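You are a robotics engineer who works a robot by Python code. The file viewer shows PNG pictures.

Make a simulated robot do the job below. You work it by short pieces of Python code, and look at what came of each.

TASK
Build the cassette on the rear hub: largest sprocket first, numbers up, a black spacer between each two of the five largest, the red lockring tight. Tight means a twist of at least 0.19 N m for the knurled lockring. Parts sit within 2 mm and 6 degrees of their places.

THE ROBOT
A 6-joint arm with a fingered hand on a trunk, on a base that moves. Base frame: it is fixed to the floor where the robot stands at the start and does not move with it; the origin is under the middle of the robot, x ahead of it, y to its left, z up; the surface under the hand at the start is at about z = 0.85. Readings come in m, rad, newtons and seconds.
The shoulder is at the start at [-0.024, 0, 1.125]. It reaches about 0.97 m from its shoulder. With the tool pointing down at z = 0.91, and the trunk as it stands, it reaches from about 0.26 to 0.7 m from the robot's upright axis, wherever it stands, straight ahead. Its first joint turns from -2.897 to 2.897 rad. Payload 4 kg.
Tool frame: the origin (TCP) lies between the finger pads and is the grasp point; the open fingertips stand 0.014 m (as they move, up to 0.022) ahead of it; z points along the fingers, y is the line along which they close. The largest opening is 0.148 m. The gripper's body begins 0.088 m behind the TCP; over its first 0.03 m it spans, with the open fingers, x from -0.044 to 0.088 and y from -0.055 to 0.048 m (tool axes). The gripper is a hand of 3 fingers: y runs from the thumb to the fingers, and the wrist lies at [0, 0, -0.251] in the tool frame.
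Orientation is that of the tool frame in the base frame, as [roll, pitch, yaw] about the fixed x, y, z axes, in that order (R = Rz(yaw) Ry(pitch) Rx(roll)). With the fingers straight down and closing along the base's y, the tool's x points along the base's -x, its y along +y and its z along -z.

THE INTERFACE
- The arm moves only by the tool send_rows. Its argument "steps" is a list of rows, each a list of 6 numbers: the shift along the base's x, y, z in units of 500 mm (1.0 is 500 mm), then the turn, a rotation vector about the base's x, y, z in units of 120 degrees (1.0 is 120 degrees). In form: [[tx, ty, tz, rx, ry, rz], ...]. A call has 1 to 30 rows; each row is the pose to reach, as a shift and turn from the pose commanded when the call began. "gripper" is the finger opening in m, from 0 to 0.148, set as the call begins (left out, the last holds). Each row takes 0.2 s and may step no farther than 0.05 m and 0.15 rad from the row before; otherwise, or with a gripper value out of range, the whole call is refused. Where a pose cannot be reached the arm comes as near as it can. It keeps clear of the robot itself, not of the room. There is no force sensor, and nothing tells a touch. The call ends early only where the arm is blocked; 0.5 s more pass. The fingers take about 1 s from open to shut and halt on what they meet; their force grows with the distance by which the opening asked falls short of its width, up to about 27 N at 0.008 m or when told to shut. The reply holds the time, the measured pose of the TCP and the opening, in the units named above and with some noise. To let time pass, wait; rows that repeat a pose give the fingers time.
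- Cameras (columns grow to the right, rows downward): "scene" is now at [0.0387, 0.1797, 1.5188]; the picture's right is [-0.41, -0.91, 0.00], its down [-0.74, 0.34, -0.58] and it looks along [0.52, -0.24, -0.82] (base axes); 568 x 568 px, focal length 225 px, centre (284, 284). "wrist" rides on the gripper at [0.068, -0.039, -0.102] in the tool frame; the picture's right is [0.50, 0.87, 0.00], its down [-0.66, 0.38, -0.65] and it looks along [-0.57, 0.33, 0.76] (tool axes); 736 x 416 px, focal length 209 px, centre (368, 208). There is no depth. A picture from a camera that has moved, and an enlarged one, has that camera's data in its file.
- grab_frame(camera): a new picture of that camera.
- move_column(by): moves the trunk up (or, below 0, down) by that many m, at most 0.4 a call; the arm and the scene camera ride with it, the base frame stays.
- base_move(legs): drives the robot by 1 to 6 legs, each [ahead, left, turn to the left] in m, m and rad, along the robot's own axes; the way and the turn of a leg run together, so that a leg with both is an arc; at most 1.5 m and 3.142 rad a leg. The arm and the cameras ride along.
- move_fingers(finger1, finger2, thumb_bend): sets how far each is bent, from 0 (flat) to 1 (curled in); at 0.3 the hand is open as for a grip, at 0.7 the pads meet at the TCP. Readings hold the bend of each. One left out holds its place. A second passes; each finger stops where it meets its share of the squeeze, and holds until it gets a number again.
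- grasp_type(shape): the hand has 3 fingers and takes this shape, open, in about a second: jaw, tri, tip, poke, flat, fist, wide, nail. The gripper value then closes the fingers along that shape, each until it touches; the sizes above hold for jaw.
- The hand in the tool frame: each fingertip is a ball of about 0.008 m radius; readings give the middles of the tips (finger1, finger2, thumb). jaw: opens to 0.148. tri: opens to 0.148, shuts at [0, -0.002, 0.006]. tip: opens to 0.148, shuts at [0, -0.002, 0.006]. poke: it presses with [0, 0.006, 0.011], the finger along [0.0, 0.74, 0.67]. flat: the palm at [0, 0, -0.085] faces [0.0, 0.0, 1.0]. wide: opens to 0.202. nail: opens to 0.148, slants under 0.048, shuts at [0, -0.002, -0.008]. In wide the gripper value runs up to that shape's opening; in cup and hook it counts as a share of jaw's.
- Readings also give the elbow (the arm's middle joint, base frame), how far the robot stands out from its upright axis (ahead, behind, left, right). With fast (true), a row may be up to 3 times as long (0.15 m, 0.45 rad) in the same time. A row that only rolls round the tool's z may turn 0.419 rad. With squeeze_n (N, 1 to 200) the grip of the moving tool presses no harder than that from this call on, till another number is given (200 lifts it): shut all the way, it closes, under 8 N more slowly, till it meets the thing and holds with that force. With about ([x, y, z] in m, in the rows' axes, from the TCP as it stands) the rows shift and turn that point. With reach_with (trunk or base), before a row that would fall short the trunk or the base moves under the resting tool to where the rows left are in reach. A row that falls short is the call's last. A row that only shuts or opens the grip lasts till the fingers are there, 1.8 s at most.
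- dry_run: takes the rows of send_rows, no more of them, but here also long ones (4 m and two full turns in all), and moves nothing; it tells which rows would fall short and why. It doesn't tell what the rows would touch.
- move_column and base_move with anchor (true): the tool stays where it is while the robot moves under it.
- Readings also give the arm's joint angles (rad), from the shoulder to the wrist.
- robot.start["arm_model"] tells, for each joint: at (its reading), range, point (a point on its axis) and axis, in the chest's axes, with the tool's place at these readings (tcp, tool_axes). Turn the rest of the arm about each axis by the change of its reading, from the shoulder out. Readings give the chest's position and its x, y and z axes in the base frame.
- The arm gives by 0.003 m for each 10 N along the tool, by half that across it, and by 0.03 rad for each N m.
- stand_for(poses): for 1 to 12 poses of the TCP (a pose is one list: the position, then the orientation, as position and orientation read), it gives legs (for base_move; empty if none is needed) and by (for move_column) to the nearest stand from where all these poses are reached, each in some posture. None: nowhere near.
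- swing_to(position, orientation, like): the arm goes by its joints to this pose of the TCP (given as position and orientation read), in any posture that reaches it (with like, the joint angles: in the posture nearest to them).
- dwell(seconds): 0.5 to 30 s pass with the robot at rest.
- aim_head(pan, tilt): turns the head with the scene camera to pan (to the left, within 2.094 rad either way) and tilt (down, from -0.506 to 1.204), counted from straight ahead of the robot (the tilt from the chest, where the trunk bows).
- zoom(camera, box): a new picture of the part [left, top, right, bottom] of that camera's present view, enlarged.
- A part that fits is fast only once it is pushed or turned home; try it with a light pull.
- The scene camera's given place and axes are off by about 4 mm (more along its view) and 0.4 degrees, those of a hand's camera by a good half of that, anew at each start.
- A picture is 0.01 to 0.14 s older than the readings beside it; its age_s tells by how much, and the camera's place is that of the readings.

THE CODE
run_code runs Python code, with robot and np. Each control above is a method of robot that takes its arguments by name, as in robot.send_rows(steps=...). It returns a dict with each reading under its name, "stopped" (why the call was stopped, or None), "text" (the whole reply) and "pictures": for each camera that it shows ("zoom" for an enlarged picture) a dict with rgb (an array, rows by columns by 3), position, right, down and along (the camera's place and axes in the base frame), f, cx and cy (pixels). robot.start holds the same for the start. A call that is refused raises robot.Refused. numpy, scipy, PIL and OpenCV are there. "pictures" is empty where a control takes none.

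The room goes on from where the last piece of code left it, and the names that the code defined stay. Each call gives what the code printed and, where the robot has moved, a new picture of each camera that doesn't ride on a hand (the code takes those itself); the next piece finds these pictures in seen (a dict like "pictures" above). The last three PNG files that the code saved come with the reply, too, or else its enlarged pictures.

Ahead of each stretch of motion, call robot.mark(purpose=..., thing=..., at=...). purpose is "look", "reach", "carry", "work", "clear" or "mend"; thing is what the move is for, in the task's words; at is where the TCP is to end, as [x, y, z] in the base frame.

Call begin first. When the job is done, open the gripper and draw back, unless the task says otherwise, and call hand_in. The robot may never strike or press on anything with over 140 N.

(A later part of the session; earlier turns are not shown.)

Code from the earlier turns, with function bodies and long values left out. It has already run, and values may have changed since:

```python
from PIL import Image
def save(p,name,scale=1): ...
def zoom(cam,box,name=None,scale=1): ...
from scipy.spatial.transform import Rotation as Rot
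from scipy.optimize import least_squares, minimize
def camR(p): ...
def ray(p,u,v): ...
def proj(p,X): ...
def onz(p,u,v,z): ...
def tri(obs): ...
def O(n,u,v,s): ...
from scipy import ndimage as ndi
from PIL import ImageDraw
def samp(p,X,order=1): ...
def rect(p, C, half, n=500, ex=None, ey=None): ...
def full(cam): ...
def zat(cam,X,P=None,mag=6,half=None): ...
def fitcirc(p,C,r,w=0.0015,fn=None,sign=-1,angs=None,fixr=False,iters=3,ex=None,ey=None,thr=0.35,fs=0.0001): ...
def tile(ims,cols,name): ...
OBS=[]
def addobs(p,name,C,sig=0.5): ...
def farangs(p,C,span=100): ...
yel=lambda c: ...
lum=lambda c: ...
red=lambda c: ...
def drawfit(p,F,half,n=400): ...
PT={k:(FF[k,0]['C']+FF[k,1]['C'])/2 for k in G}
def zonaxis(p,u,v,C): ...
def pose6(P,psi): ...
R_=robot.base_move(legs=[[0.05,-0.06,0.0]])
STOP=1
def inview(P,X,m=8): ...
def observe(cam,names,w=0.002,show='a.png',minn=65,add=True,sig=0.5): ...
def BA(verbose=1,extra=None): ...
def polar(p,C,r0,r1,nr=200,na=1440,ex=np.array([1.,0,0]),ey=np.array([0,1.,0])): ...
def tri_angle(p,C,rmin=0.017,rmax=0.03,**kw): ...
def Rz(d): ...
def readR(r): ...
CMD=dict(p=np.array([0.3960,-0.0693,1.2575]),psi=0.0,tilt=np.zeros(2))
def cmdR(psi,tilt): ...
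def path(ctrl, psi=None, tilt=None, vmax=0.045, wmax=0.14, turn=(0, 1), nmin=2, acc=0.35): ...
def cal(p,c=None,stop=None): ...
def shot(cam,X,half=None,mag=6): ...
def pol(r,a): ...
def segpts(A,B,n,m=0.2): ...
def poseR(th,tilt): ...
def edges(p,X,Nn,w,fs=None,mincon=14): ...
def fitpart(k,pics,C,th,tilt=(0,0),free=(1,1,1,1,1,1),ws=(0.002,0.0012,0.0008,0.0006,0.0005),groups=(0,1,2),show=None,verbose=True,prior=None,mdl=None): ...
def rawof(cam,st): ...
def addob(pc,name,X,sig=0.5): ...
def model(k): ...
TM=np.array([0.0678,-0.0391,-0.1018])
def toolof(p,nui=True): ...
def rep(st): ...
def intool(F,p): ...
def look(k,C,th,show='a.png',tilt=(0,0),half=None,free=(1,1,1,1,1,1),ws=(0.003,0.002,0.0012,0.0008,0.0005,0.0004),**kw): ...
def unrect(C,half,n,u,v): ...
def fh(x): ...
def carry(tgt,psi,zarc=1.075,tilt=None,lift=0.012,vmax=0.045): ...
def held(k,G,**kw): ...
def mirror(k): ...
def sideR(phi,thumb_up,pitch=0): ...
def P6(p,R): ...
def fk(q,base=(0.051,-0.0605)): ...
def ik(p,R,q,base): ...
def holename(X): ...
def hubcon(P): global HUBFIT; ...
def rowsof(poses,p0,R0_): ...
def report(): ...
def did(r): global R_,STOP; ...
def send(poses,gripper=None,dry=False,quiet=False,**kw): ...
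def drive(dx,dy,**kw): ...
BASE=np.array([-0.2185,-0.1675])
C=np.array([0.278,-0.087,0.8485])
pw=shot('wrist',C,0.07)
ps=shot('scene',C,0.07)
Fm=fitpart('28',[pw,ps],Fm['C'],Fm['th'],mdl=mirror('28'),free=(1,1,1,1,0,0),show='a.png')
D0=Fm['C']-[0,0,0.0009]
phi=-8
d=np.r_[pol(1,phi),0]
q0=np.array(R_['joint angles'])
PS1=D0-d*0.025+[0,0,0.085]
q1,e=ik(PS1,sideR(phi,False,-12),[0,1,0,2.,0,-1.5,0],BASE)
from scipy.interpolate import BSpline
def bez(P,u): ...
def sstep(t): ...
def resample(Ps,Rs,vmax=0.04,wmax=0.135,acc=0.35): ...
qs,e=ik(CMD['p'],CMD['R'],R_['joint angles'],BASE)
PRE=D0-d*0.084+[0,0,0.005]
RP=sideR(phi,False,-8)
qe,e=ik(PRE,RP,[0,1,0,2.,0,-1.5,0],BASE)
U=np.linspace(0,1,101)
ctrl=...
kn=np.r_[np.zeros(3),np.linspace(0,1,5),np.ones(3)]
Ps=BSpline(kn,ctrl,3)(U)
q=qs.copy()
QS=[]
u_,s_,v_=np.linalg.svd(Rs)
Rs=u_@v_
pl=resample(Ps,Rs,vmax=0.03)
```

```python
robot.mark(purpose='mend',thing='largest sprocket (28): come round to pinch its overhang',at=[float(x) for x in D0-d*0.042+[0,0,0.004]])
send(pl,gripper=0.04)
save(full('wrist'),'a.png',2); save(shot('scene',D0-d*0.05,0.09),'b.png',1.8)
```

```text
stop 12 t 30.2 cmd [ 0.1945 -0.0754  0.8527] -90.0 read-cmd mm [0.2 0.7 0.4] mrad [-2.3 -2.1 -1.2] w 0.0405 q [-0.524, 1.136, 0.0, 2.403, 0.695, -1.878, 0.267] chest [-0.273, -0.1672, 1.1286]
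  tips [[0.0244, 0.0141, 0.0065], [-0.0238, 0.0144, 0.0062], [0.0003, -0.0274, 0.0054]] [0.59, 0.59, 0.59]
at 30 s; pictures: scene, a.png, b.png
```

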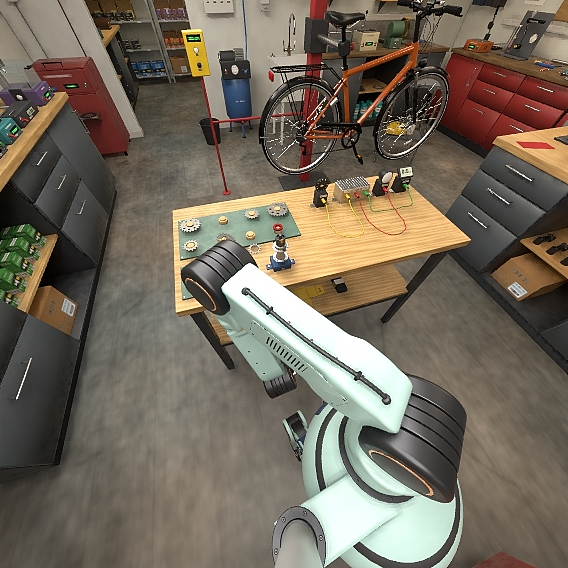

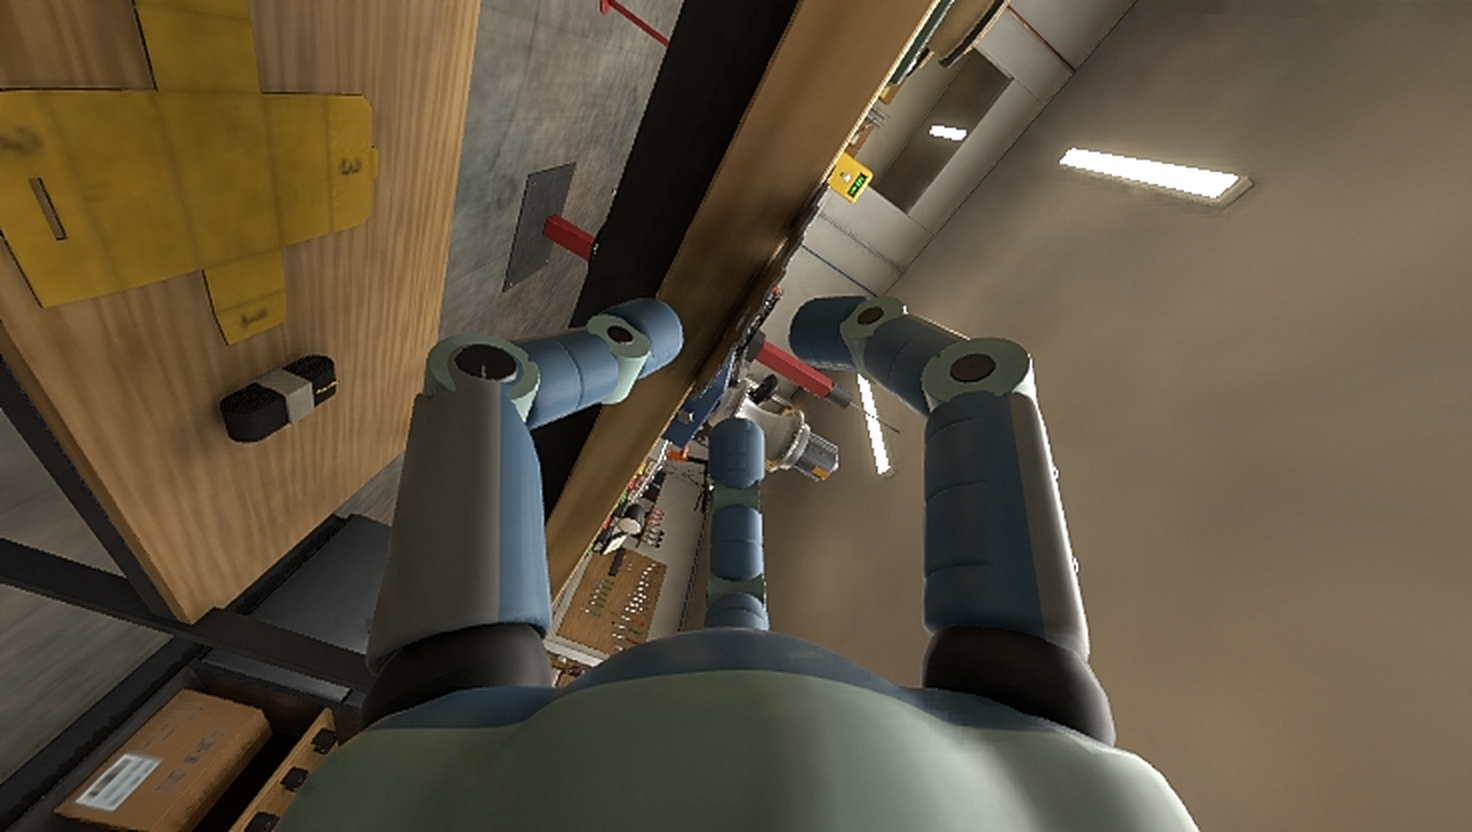

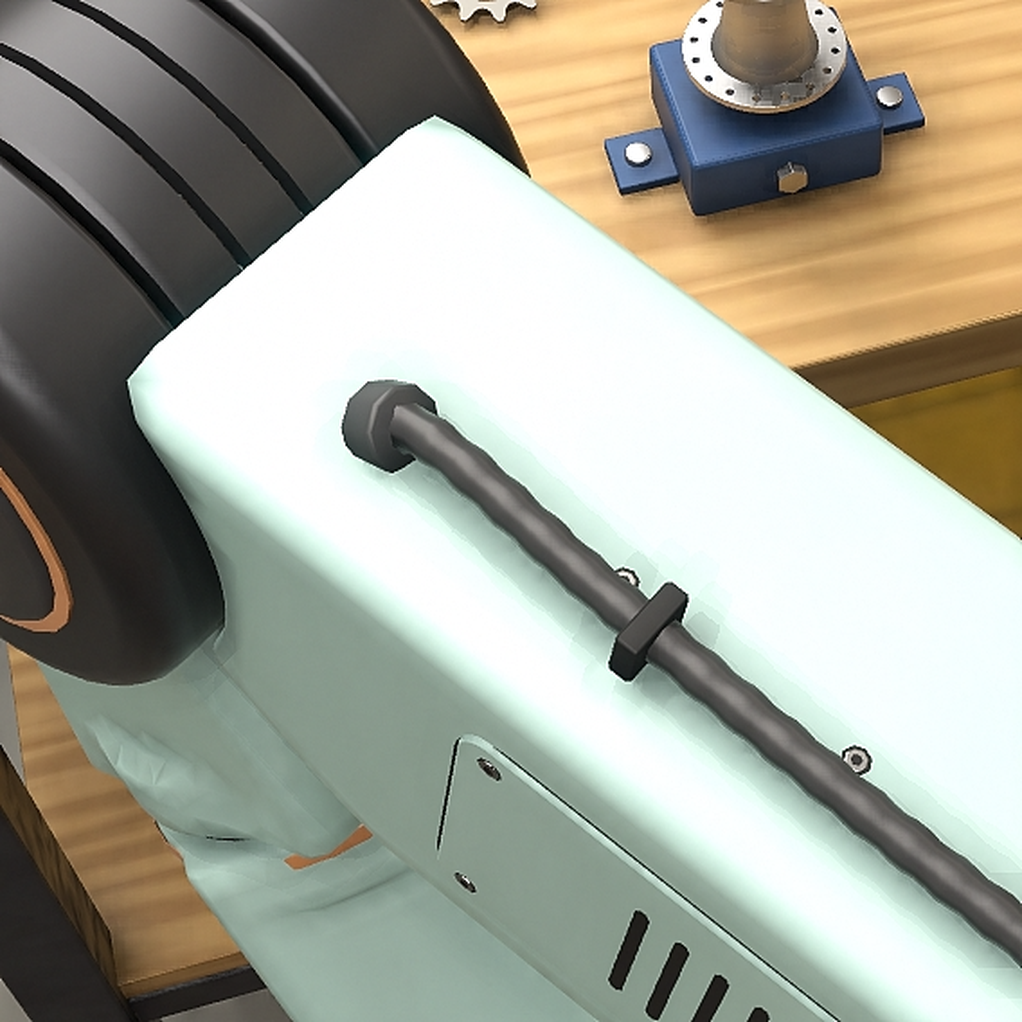

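```python
def overlay(p,Xs,name,scale=2,cols=((255,0,0),(0,255,0),(0,120,255),(255,0,255))):
    im=Image.fromarray(p['rgb']).resize((int(p['rgb'].shape[1]*scale),int(p['rgb'].shape[0]*scale)),Image.LANCZOS); dr=ImageDraw.Draw(im)
    for X,c in zip(Xs,cols):
        for u,v in proj(p,X)*scale: dr.ellipse((u-1.5,v-1.5,u+.5,v+.5),fill=c)
    if name: im.save(name)
    return np.array(im)
def pts3(mdl,C,R,dz=0): return C+np.c_[mdl[0],np.full(len(mdl[0]),dz)]@R.T
pw=shot('wrist',D0-d*0.04,0.05)
overlay(pw,[pts3(mirror('28'),Fm['C'],Fm['R'],-0.0018)],'a.png'); save(pw,'b.png',2)
print(toolof(pw)[0])
```

```text
[ 0.1957 -0.075   0.8524]
at 30 s; pictures: a.png, b.png
```

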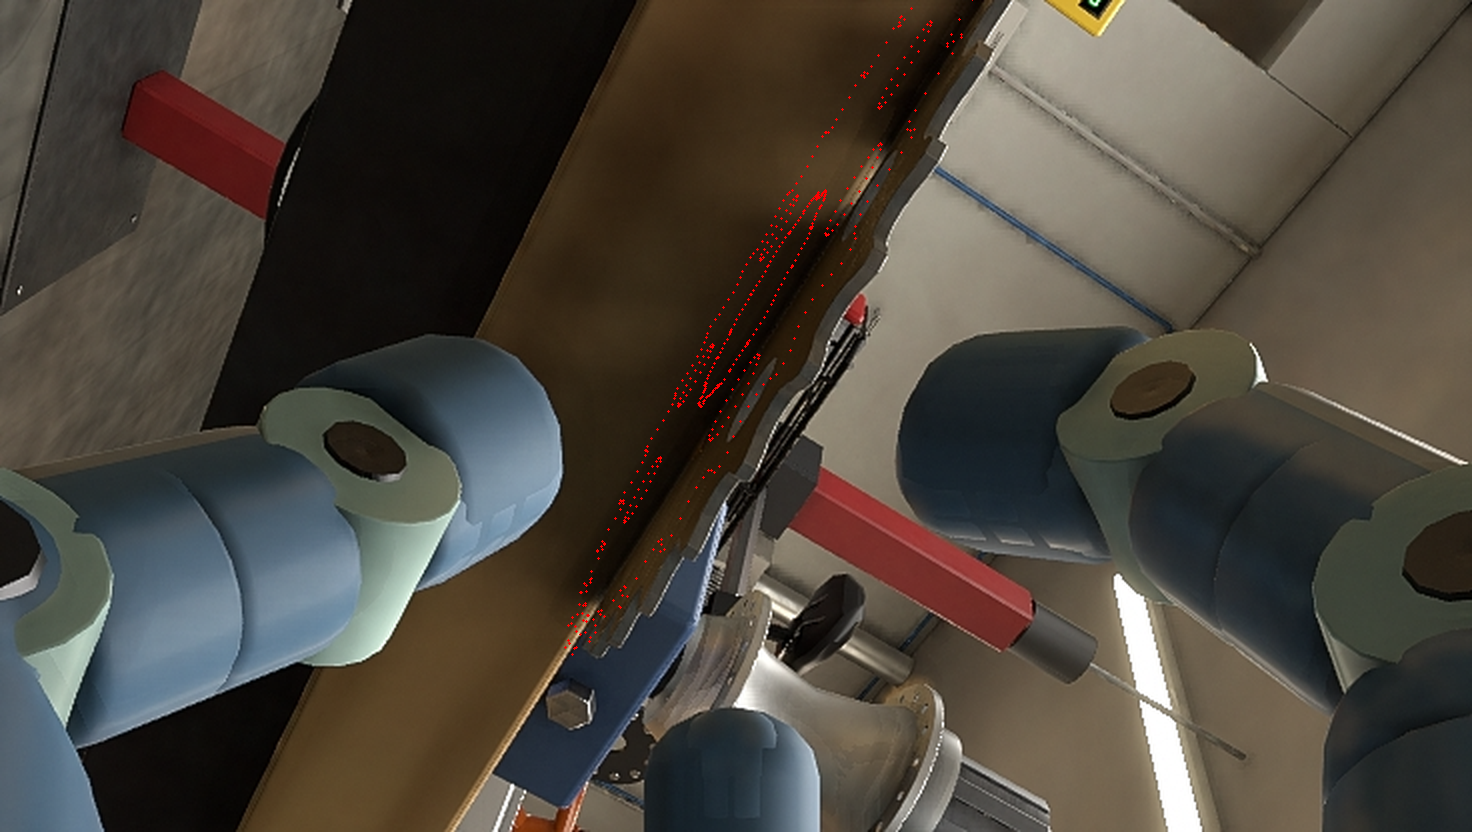

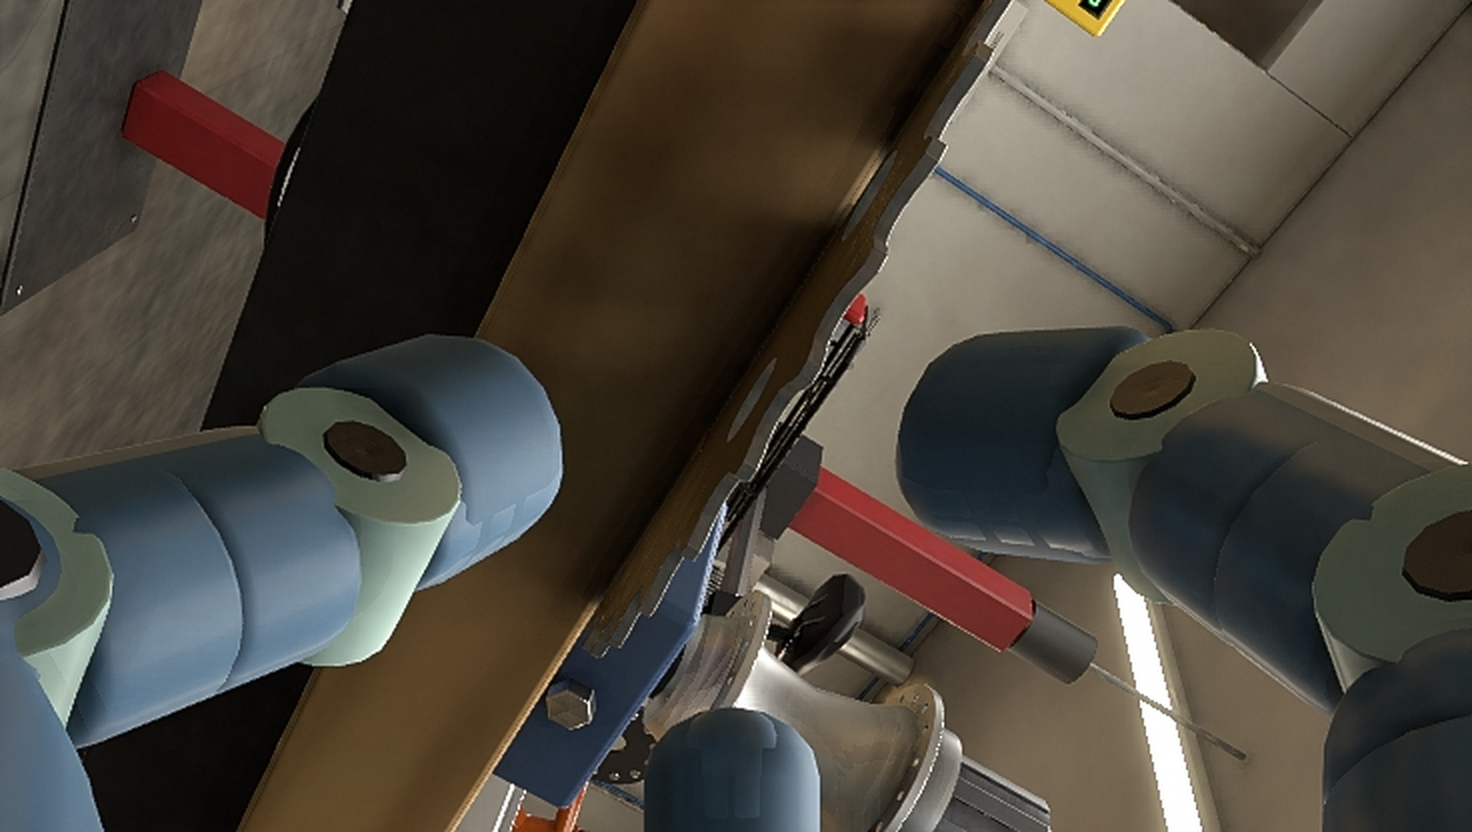

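```python
PW11=[o for o in OBS if o[0]['stop']==11 and o[0]['cam']=='wrist'][0][0]
ps11=cal(ps); raw11=rawof('wrist',11)
pw11=cal(dict(PW11,rgb=None,stop=11))
Fs=fitpart('28',[ps11],Fm['C'],Fm['th'],mdl=mirror('28'),free=(1,1,0,1,0,0))
for h,(u,v) in ((-45,(752,400)),(-90,(866,195))):
    X=Fm['C']+np.r_[pol(0.03689,Fm['th']+h),-0.0018]; print(proj(pw,X)*2,(u,v))
    n=f'u{h}'; PT[n]=X
    addob(pw11,n,X); addob(ps11,n,Fs['C']+np.r_[pol(0.03689,Fs['th']+h),-0.0018])
    o_,d_=ray(pw,u/2,v/2); addob(pw,n,o_+d_*((X-o_)@d_),sig=1.0)
BA(1,hubcon); hubcon(PT); print(HUBFIT,PT['rim'],PT['axle'],PT['28'],PT['s4'],PT['u-45'],PT['u-90']); rep(12); rep(3); rep(5)
```

```text
28 C [277.71 -87.04 848.58] th -144.31 tilt deg [0. 0.] sd [0.01 0.01 0.   0.29 0.   0.  ]
    [(0, 160, 161, -0.074, 0.096), (1, 249, 252, -0.014, 0.084), (2, 144, 144, -0.047, 0.095)]
[[734.466  398.3686]] (752, 400)
[[853.6424 190.5297]] (866, 195)
scene [-0.76  0.55  0.42  5.52  6.91 -4.48] sd [0.6  0.75 0.89 0.68 0.73 0.68]
wrist [-0.06  2.01 -1.36  1.19  1.35 -0.65] sd [0.26 0.67 0.78 1.18 0.94 0.96]
rms px 0.13646221980712098 cost 19.561638044261496 224
('wrist', 0) [ 0.09 -0.54 -0.02  2.73  1.01 -1.02]
('wrist', 1) [ 0.25  0.04  0.32 -0.99 -0.01  1.28]
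('wrist', 2) [-0.36  0.24  0.34 -0.71 -0.55  0.82]
('wrist', 3) [-0.09  0.05 -0.08  0.    0.35  0.01]
('wrist', 5) [ 0.4   0.57 -0.78 -0.77 -0.44 -1.64]
('wrist', 6) [-0.39 -0.22  0.49 -0.9  -0.05 -0.29]
('wrist', 11) [ 0.16  0.02 -0.23  1.06  0.44  0.56]
('wrist', 12) [-0.07 -0.01 -0.07  0.09 -0.16 -0.01]
(array([ 0.3395, -0.2206]), np.float64(0.024519885877723597), np.float64(3.2388156389191103), np.float64(0.9495301322084493)) [ 0.3394 -0.2206  0.9931] [ 0.3395 -0.2206  1.0021] [ 0.6656 -0.0897  0.8785] [0.3199 0.0083 0.8586] [ 0.2413 -0.081   0.8491] [ 0.2561 -0.0571  0.8487]
12 cam [ 0.1957 -0.075   0.8524] -read mm [ 1.  -0.3 -0.7] mrad [ 0.9 -0.2  1.5]
12 adj [ 0.1956 -0.0749  0.8523] -read mm [ 0.9 -0.2 -0.8] mrad [ 1.  -0.   1.5]
3 cam [ 0.6678 -0.0903  0.8773] -read mm [ 0.2  0.7 -0.4] mrad [ 0.8 -1.1 -0.1]
3 adj [ 0.6677 -0.0903  0.8774] -read mm [ 0.1  0.7 -0.3] mrad [ 1.  -1.1  0.1]
5 cam [ 0.3407 -0.2194  1.0145] -read mm [ 1.3  0.8 -0.5] mrad [-0.1 -0.2 -0.2]
5 adj [ 0.3408 -0.2197  1.0155] -read mm [1.4 0.5 0.5] mrad [1.1 0.8 0.7]
at 30 s; pictures: none, as the robot has not moved
```

```python
HUB=HUBFIT[0]; ZTOP=PT['rim'][2]; ZFL=HUBFIT[3]; ZSEAT=ZTOP-0.0335; ZT=0.8487
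D0=np.array([0.2777,-0.0871,0.8497]); PICK=D0-d*0.043+[0,0,0.0037]
def line(p1,R1=None,vmax=0.02,wmax=0.135):
    from scipy.spatial.transform import Slerp
    R1=CMD['R'] if R1 is None else R1; U=np.linspace(0,1,21)
    return resample(CMD['p']+(np.array(p1)-CMD['p'])*U[:,None],Slerp([0,1],Rot.from_matrix([CMD['R'],R1]))(U).as_matrix(),vmax,wmax)
send(line(PICK,vmax=0.015))
save(shot('wrist',D0-d*0.04,0.05),'a.png',2)
send([(CMD['p'],CMD['R'])],gripper=0.0,squeeze_n=200)
save(shot('wrist',D0-d*0.04,0.05),'b.png',2)
```

```text
stop 13 t 31.5 cmd [ 0.2351 -0.0811  0.8534] -90.0 read-cmd mm [1.5 0.3 2.3] mrad [-0.3 -2.4 -1.2] w 0.0405 q [-0.438, 1.089, 0.0, 2.334, 0.588, -1.801, 0.171] chest [-0.2731, -0.1672, 1.1286]
  tips [[0.0244, 0.0141, 0.0065], [-0.0238, 0.0144, 0.0062], [0.0003, -0.0274, 0.0054]] [0.59, 0.59, 0.59]
stop 14 t 33.8 cmd [ 0.2351 -0.0811  0.8534] -90.0 read-cmd mm [1.2 0.5 2.2] mrad [-1.7 -5.2 -0.2] w 0.0024 q [-0.438, 1.091, 0.0, 2.334, 0.588, -1.805, 0.173] chest [-0.2731, -0.1671, 1.1286]
  tips [[0.0048, 0.0036, 0.005], [-0.0048, 0.0039, 0.005], [0.0002, -0.0087, 0.0053]] [0.71, 0.71, 0.68]
at 34 s; pictures: scene, a.png, b.png
```

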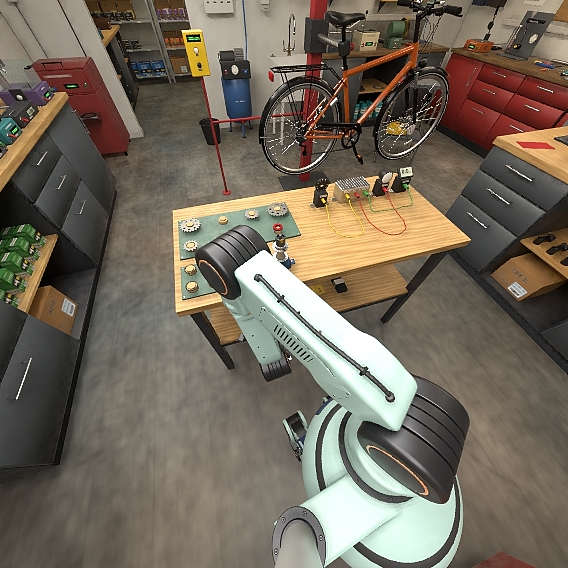

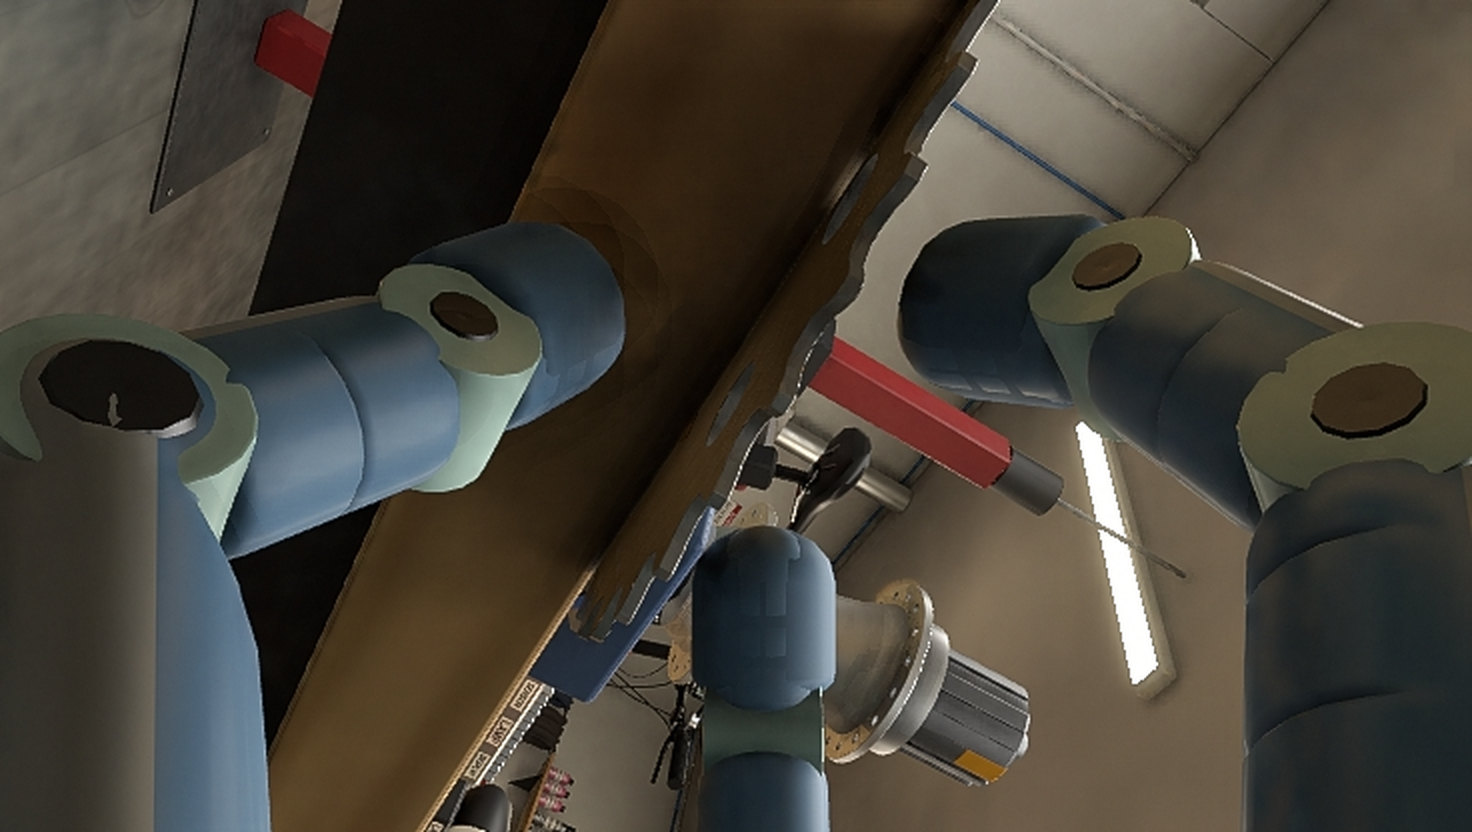

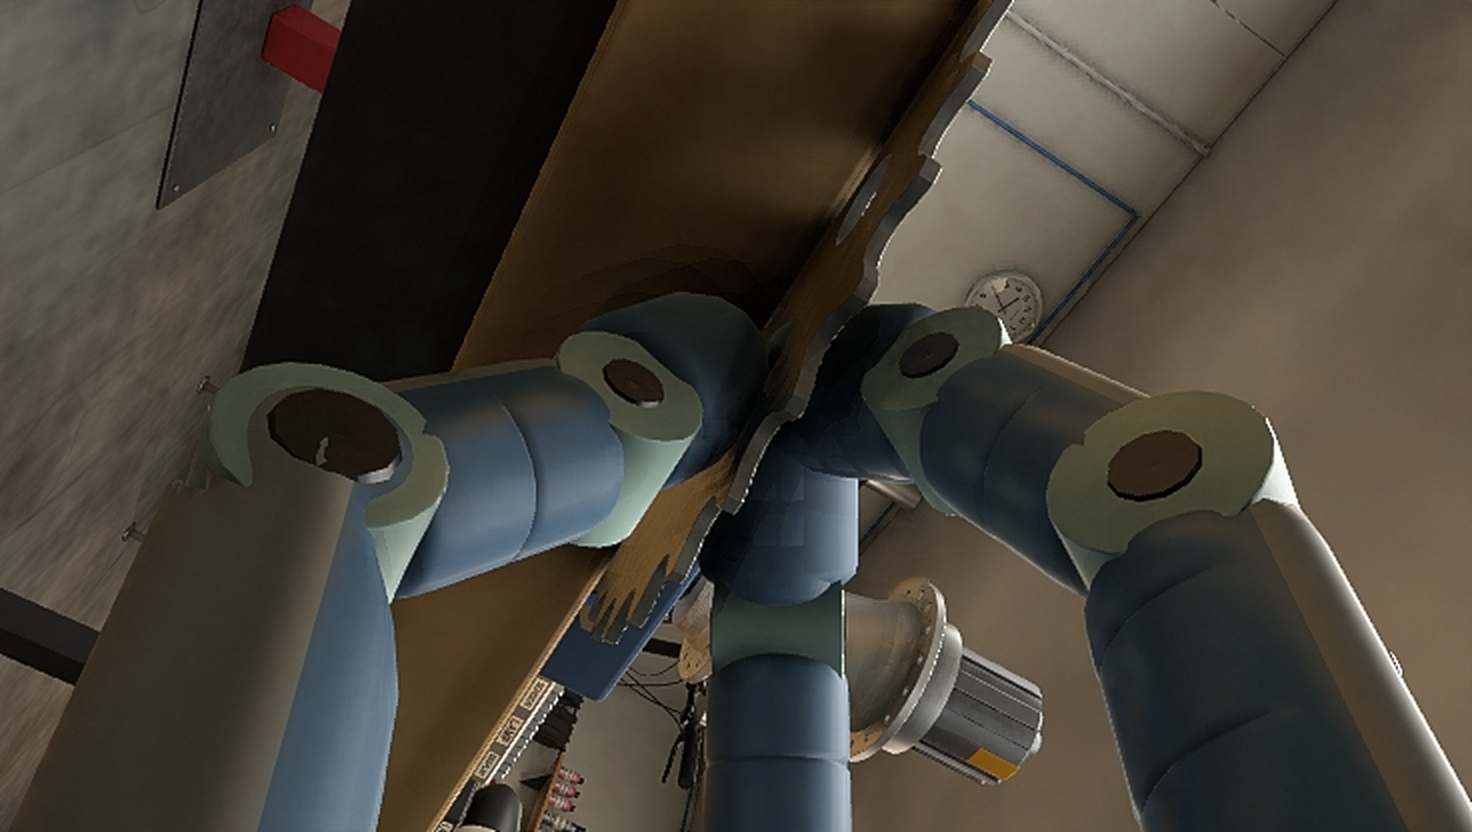

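```python
def snap(name=None,box=(250,60,500,250),scale=2):
    p=zoom('wrist',box); p['cam']='wrist'; p['stop']=STOP
    if name: save(p,name,scale)
    return cal(p)
p14=snap('a.png')
robot.mark(purpose='mend',thing='largest sprocket (28): lift and turn it over',at=[0.25,-0.083,0.866])
send(line(CMD['p']+[0,0,0.012],vmax=0.006))
p15=snap('b.png')
```

```text
stop 15 t 35.1 cmd [ 0.2351 -0.0811  0.8654] -90.0 read-cmd mm [-0.2  1.6  0.5] mrad [-1.5 -3.2 -1.2] w 0.0026 q [-0.443, 1.056, 0.0, 2.36, 0.592, -1.792, 0.168] chest [-0.273, -0.1672, 1.1286]
  tips [[0.0048, 0.0036, 0.005], [-0.0049, 0.0024, 0.0047], [0.0002, -0.0087, 0.0053]] [0.71, 0.71, 0.68]
at 35 s; pictures: scene, a.png, b.png
```

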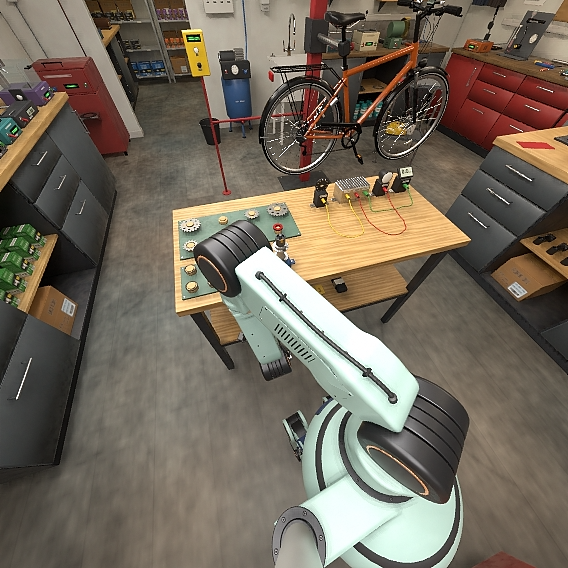

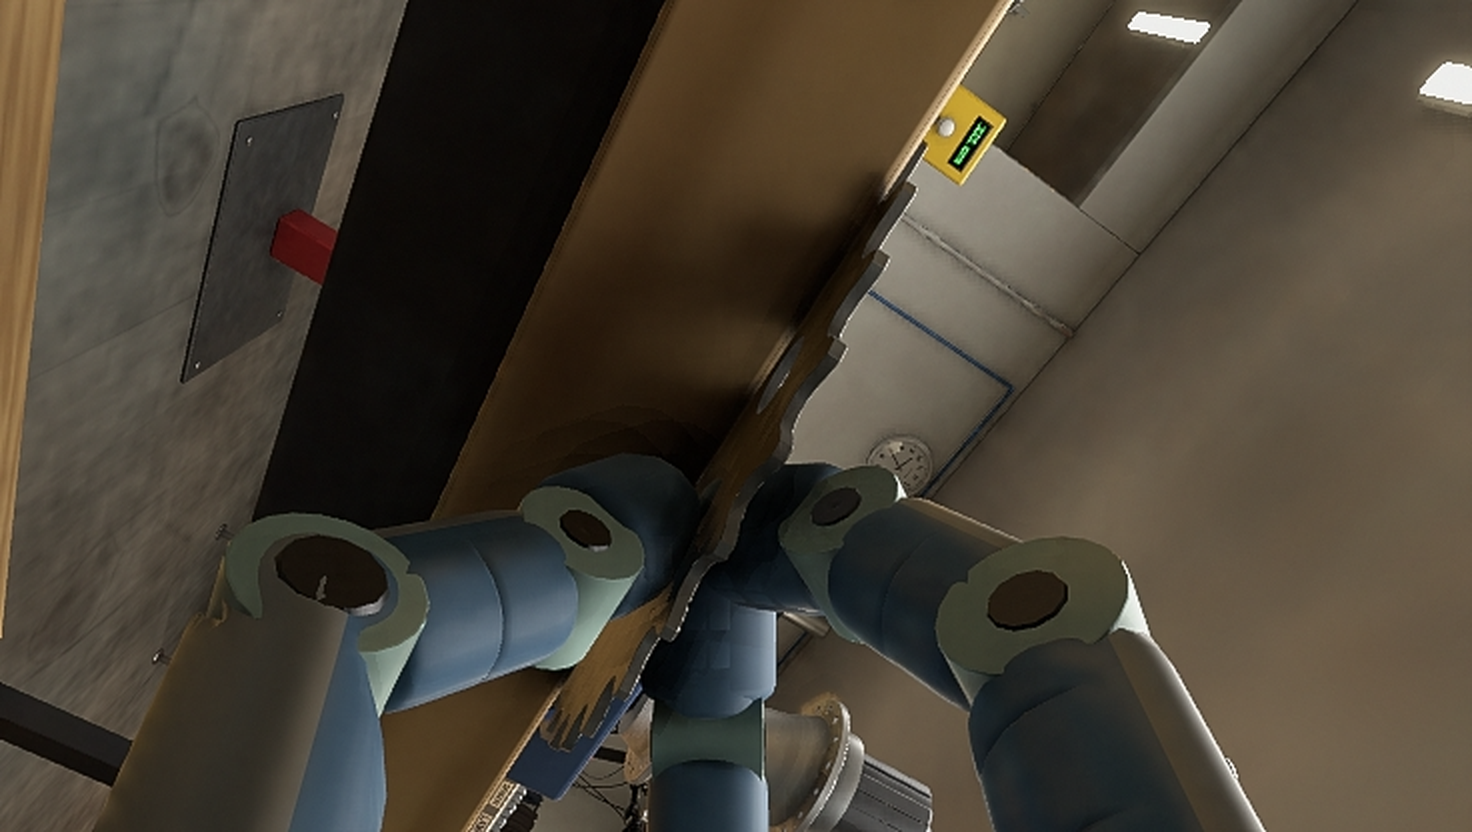

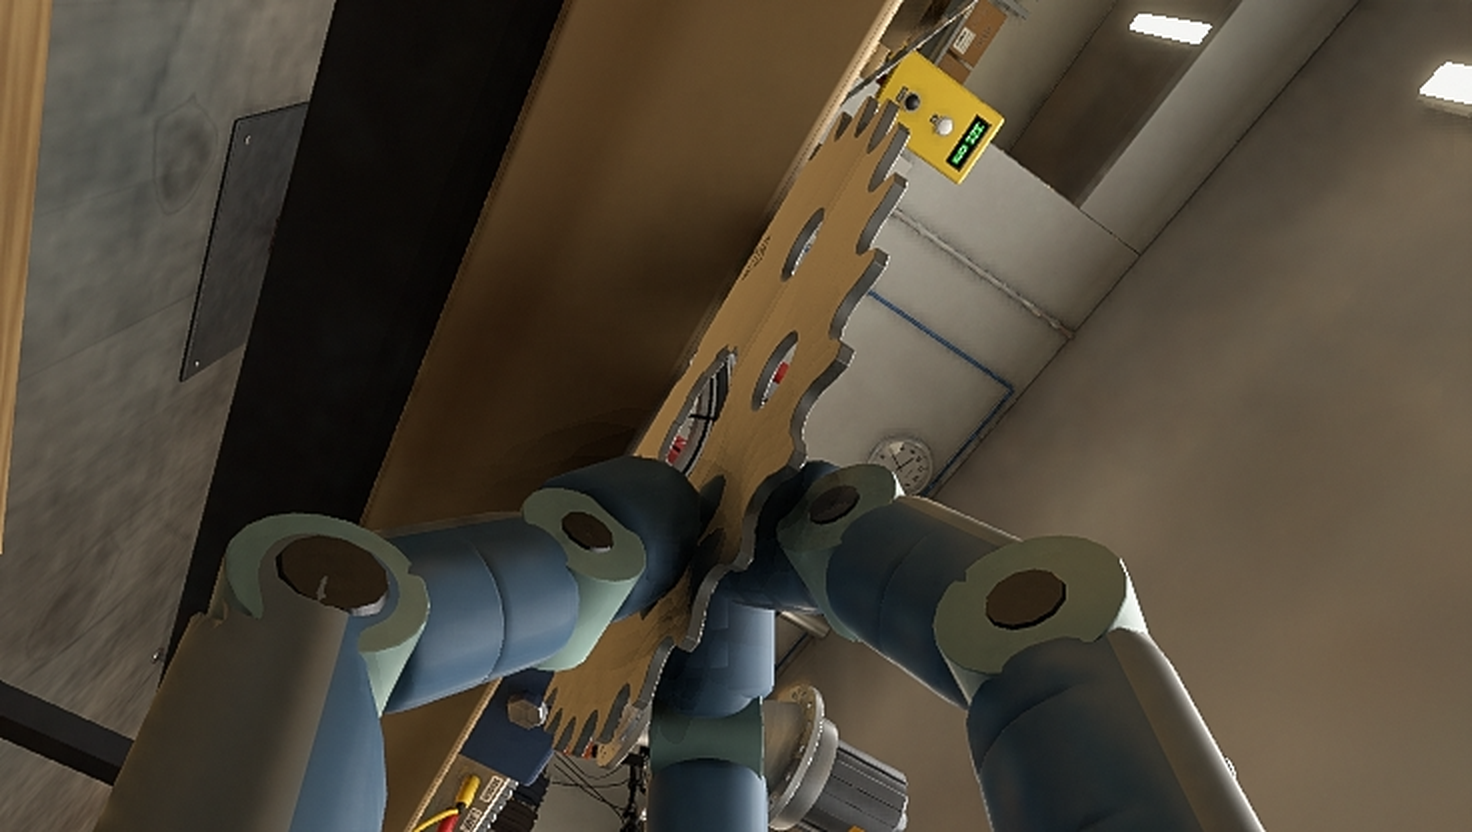

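```python
send(line(CMD['p']+[0.003,0,0.028],vmax=0.012))
p16=snap('a.png')
```

```text
stop 16 t 36.4 cmd [ 0.2381 -0.0811  0.8934] -90.0 read-cmd mm [0.4 0.2 0.8] mrad [ 0.2  1.6 -0.2] w 0.0027 q [-0.443, 0.965, 0.0, 2.407, 0.586, -1.754, 0.143] chest [-0.2731, -0.1671, 1.1286]
  tips [[0.0048, 0.0036, 0.005], [-0.0049, 0.0024, 0.0047], [0.0002, -0.0087, 0.0053]] [0.71, 0.71, 0.68]
at 36 s; pictures: scene, a.png
```

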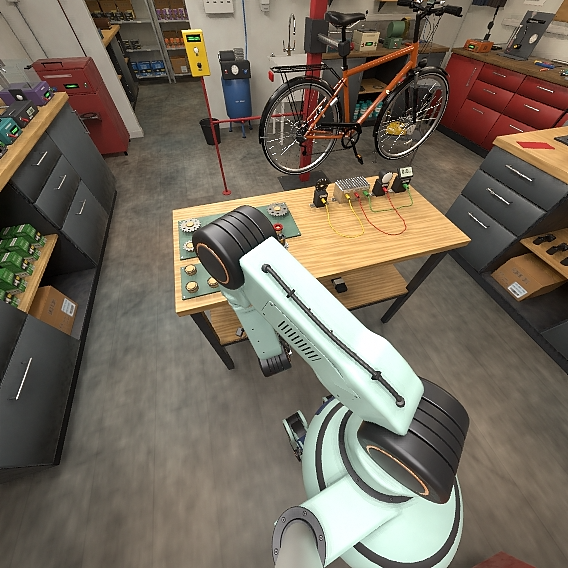

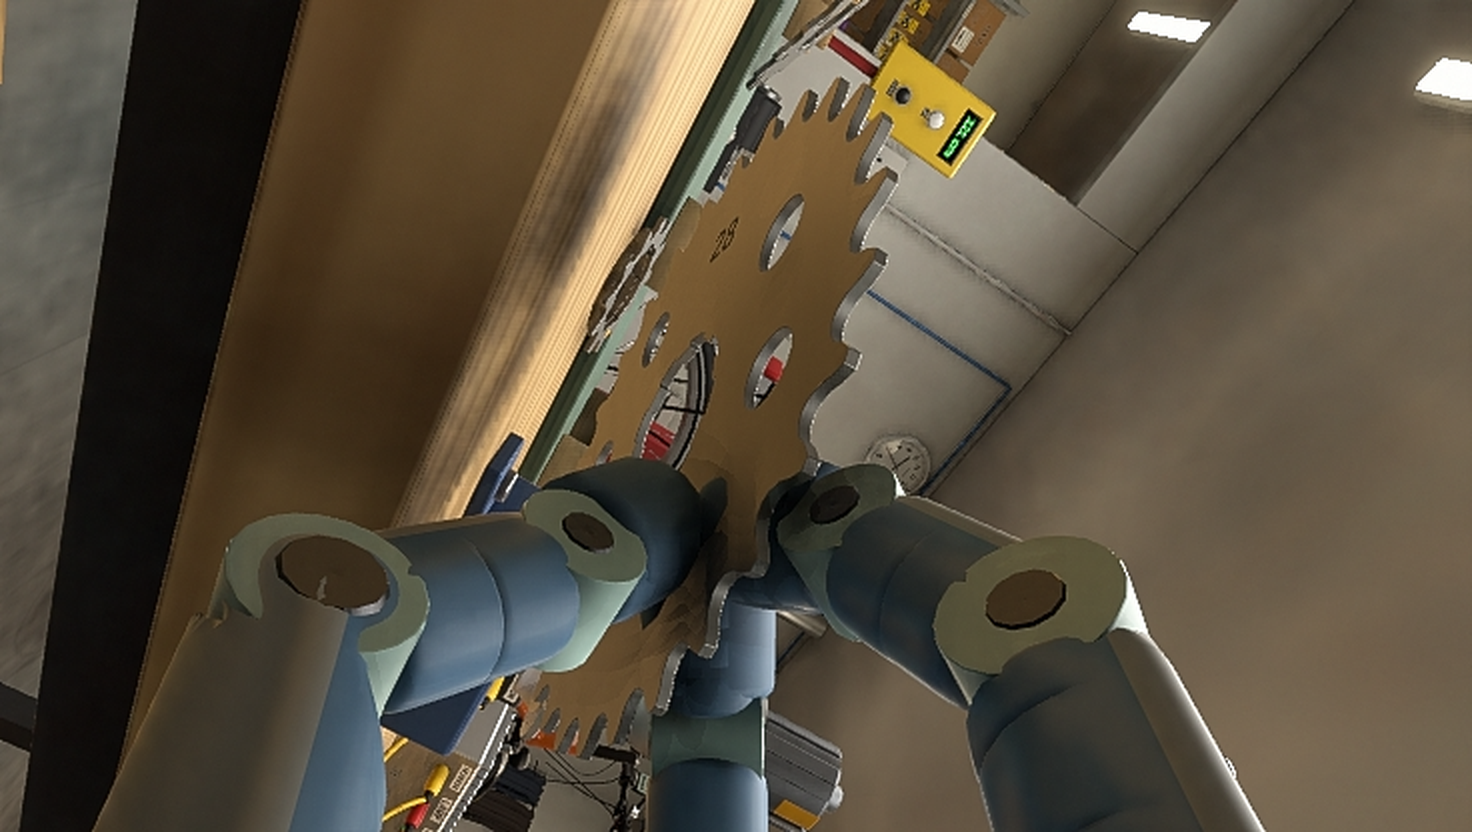

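```python
GREY=[True]
def edges(p,X,Nn,w,fs=None,mincon=14):
    n=41; s=np.linspace(-w,w,n); v=samp(p,X[:,None]+Nn[:,None]*s[None,:,None])
    ok=~np.isnan(v).any((1,2)); v=np.nan_to_num(v)
    px=np.linalg.norm(X.mean(0)-p['position'])/p['f']
    g=ndi.gaussian_filter1d(v,max(1,0.6*px/(s[1]-s[0])),axis=1,order=1,mode='nearest'); gm=np.linalg.norm(g,axis=2)
    mx=gm.max(1,keepdims=True); pk=(gm[:,1:-1]>=gm[:,:-2])&(gm[:,1:-1]>=gm[:,2:])&(gm[:,1:-1]>0.55*mx)
    k=pk.argmax(1)+1; i=np.arange(len(k)); a,b,c=gm[i,k-1],gm[i,k],gm[i,k+1]
    e=s[k]+np.clip(0.5*(a-c)/np.minimum(a-2*b+c,-1e-9),-1,1)*(s[1]-s[0])
    ins=v[:,2]; con=np.abs(v.max(1)-v.min(1)).max(1)
    grey=(ins.max(1)-ins.min(1))<0.22*ins.max(1)+4
    if not GREY[0]: grey=ins[:,0]>ins[:,2]-4
    ok&=pk.any(1)&(con>mincon)&grey
    return e,ok
def pnp(p,L,x0,prior=None):
    M=np.array([np.r_[l[0],0][:3] for l in L]); uv=np.array([l[1] for l in L])
    def f(x):
        r=(proj(p,x[:3]+M@poseR(np.degrees(x[3]),x[4:]).T)-uv).ravel()
        return r if prior is None else np.r_[r,(x-x0)/prior]
    o=least_squares(f,x0,x_scale=[1e-3]*3+[.01]*3); print('pnp',o.x[:3],np.degrees(o.x[3:]),np.round(o.fun,1)); return o.x
L=[(pol(.03689,-90),(770/2,367/2)),(pol(.03689,-135),(782/2,232/2)),(pol(.03689,135),(657/2,338/2)),(pol(.03689,90),(605/2,459/2)),(np.zeros(2),(675/2,405/2))]
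x=pnp(p16,L,np.array([0.28,-0.087,0.88,np.radians(-144),0,0.2]),np.array([.002,.002,.01,.03,.3,.3]))
GREY[0]=False
Fu=fitpart('28',[p16],x[:3],np.degrees(x[3]),x[4:],mdl=mirror('28'),ws=(0.002,0.0015,0.001,0.001))
print(intool(Fu,p16))
overlay(p16,[pts3(mirror('28'),Fu['C'],Fu['R'])],'a.png')
r=robot.dwell(seconds=1.5); did(r); report()
p17=snap()
Fu2=fitpart('28',[p17],Fu['C'],Fu['th'],Fu['tilt'],mdl=mirror('28'),ws=(0.002,0.0015,0.001,0.001)); print(intool(Fu2,p17))
tile([p16['rgb'],p17['rgb'],np.clip(np.abs(p16['rgb'].astype(int)-p17['rgb'])*3,0,255).astype(np.uint8)],2,'b.png')
```

```text
pnp [ 0.2851 -0.0892  0.8808] [-144.2584    2.0874   13.7703] [ 0.5 -2.6  0.4 -0.1  0.8 -2.6  0.  -1.2 -1.9  6.8  2.6 -1.1  0.1 -0.2  0.1  0.1]
28 C [278.33 -87.08 880.36] th -144.41 tilt deg [ 1.64 13.31] sd [0.05 0.03 0.01 0.37 0.17 0.16]
    [(0, 60, 161, 0.02, 0.19), (1, 120, 252, 0.001, 0.187), (2, 56, 144, -0.05, 0.233)]
(array([-0.0011, -0.0071,  0.0416]), np.float64(174.2585412109221), array([ 0.1817, 57.0489]))
stop 17 t 37.9 cmd [ 0.2381 -0.0811  0.8934] -90.0 read-cmd mm [0.5 0.2 0.7] mrad [-0.1 -0.4 -0.2] w 0.0027 q [-0.443, 0.965, 0.0, 2.405, 0.586, -1.754, 0.143] chest [-0.273, -0.1671, 1.1286]
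  tips [[0.0048, 0.0036, 0.005], [-0.0049, 0.0024, 0.0047], [0.0002, -0.0087, 0.0053]] [0.71, 0.71, 0.68]
28 C [278.51 -87.02 880.26] th -144.48 tilt deg [ 1.64 13.22] sd [0.05 0.03 0.01 0.36 0.18 0.16]
    [(0, 58, 161, 0.046, 0.205), (1, 123, 252, 0.012, 0.19), (2, 51, 144, -0.054, 0.245)]
(array([-0.0011, -0.0071,  0.0416]), np.float64(174.30633270486751), array([ 0.1811, 57.0542]))
at 38 s; pictures: scene, a.png, b.png
```

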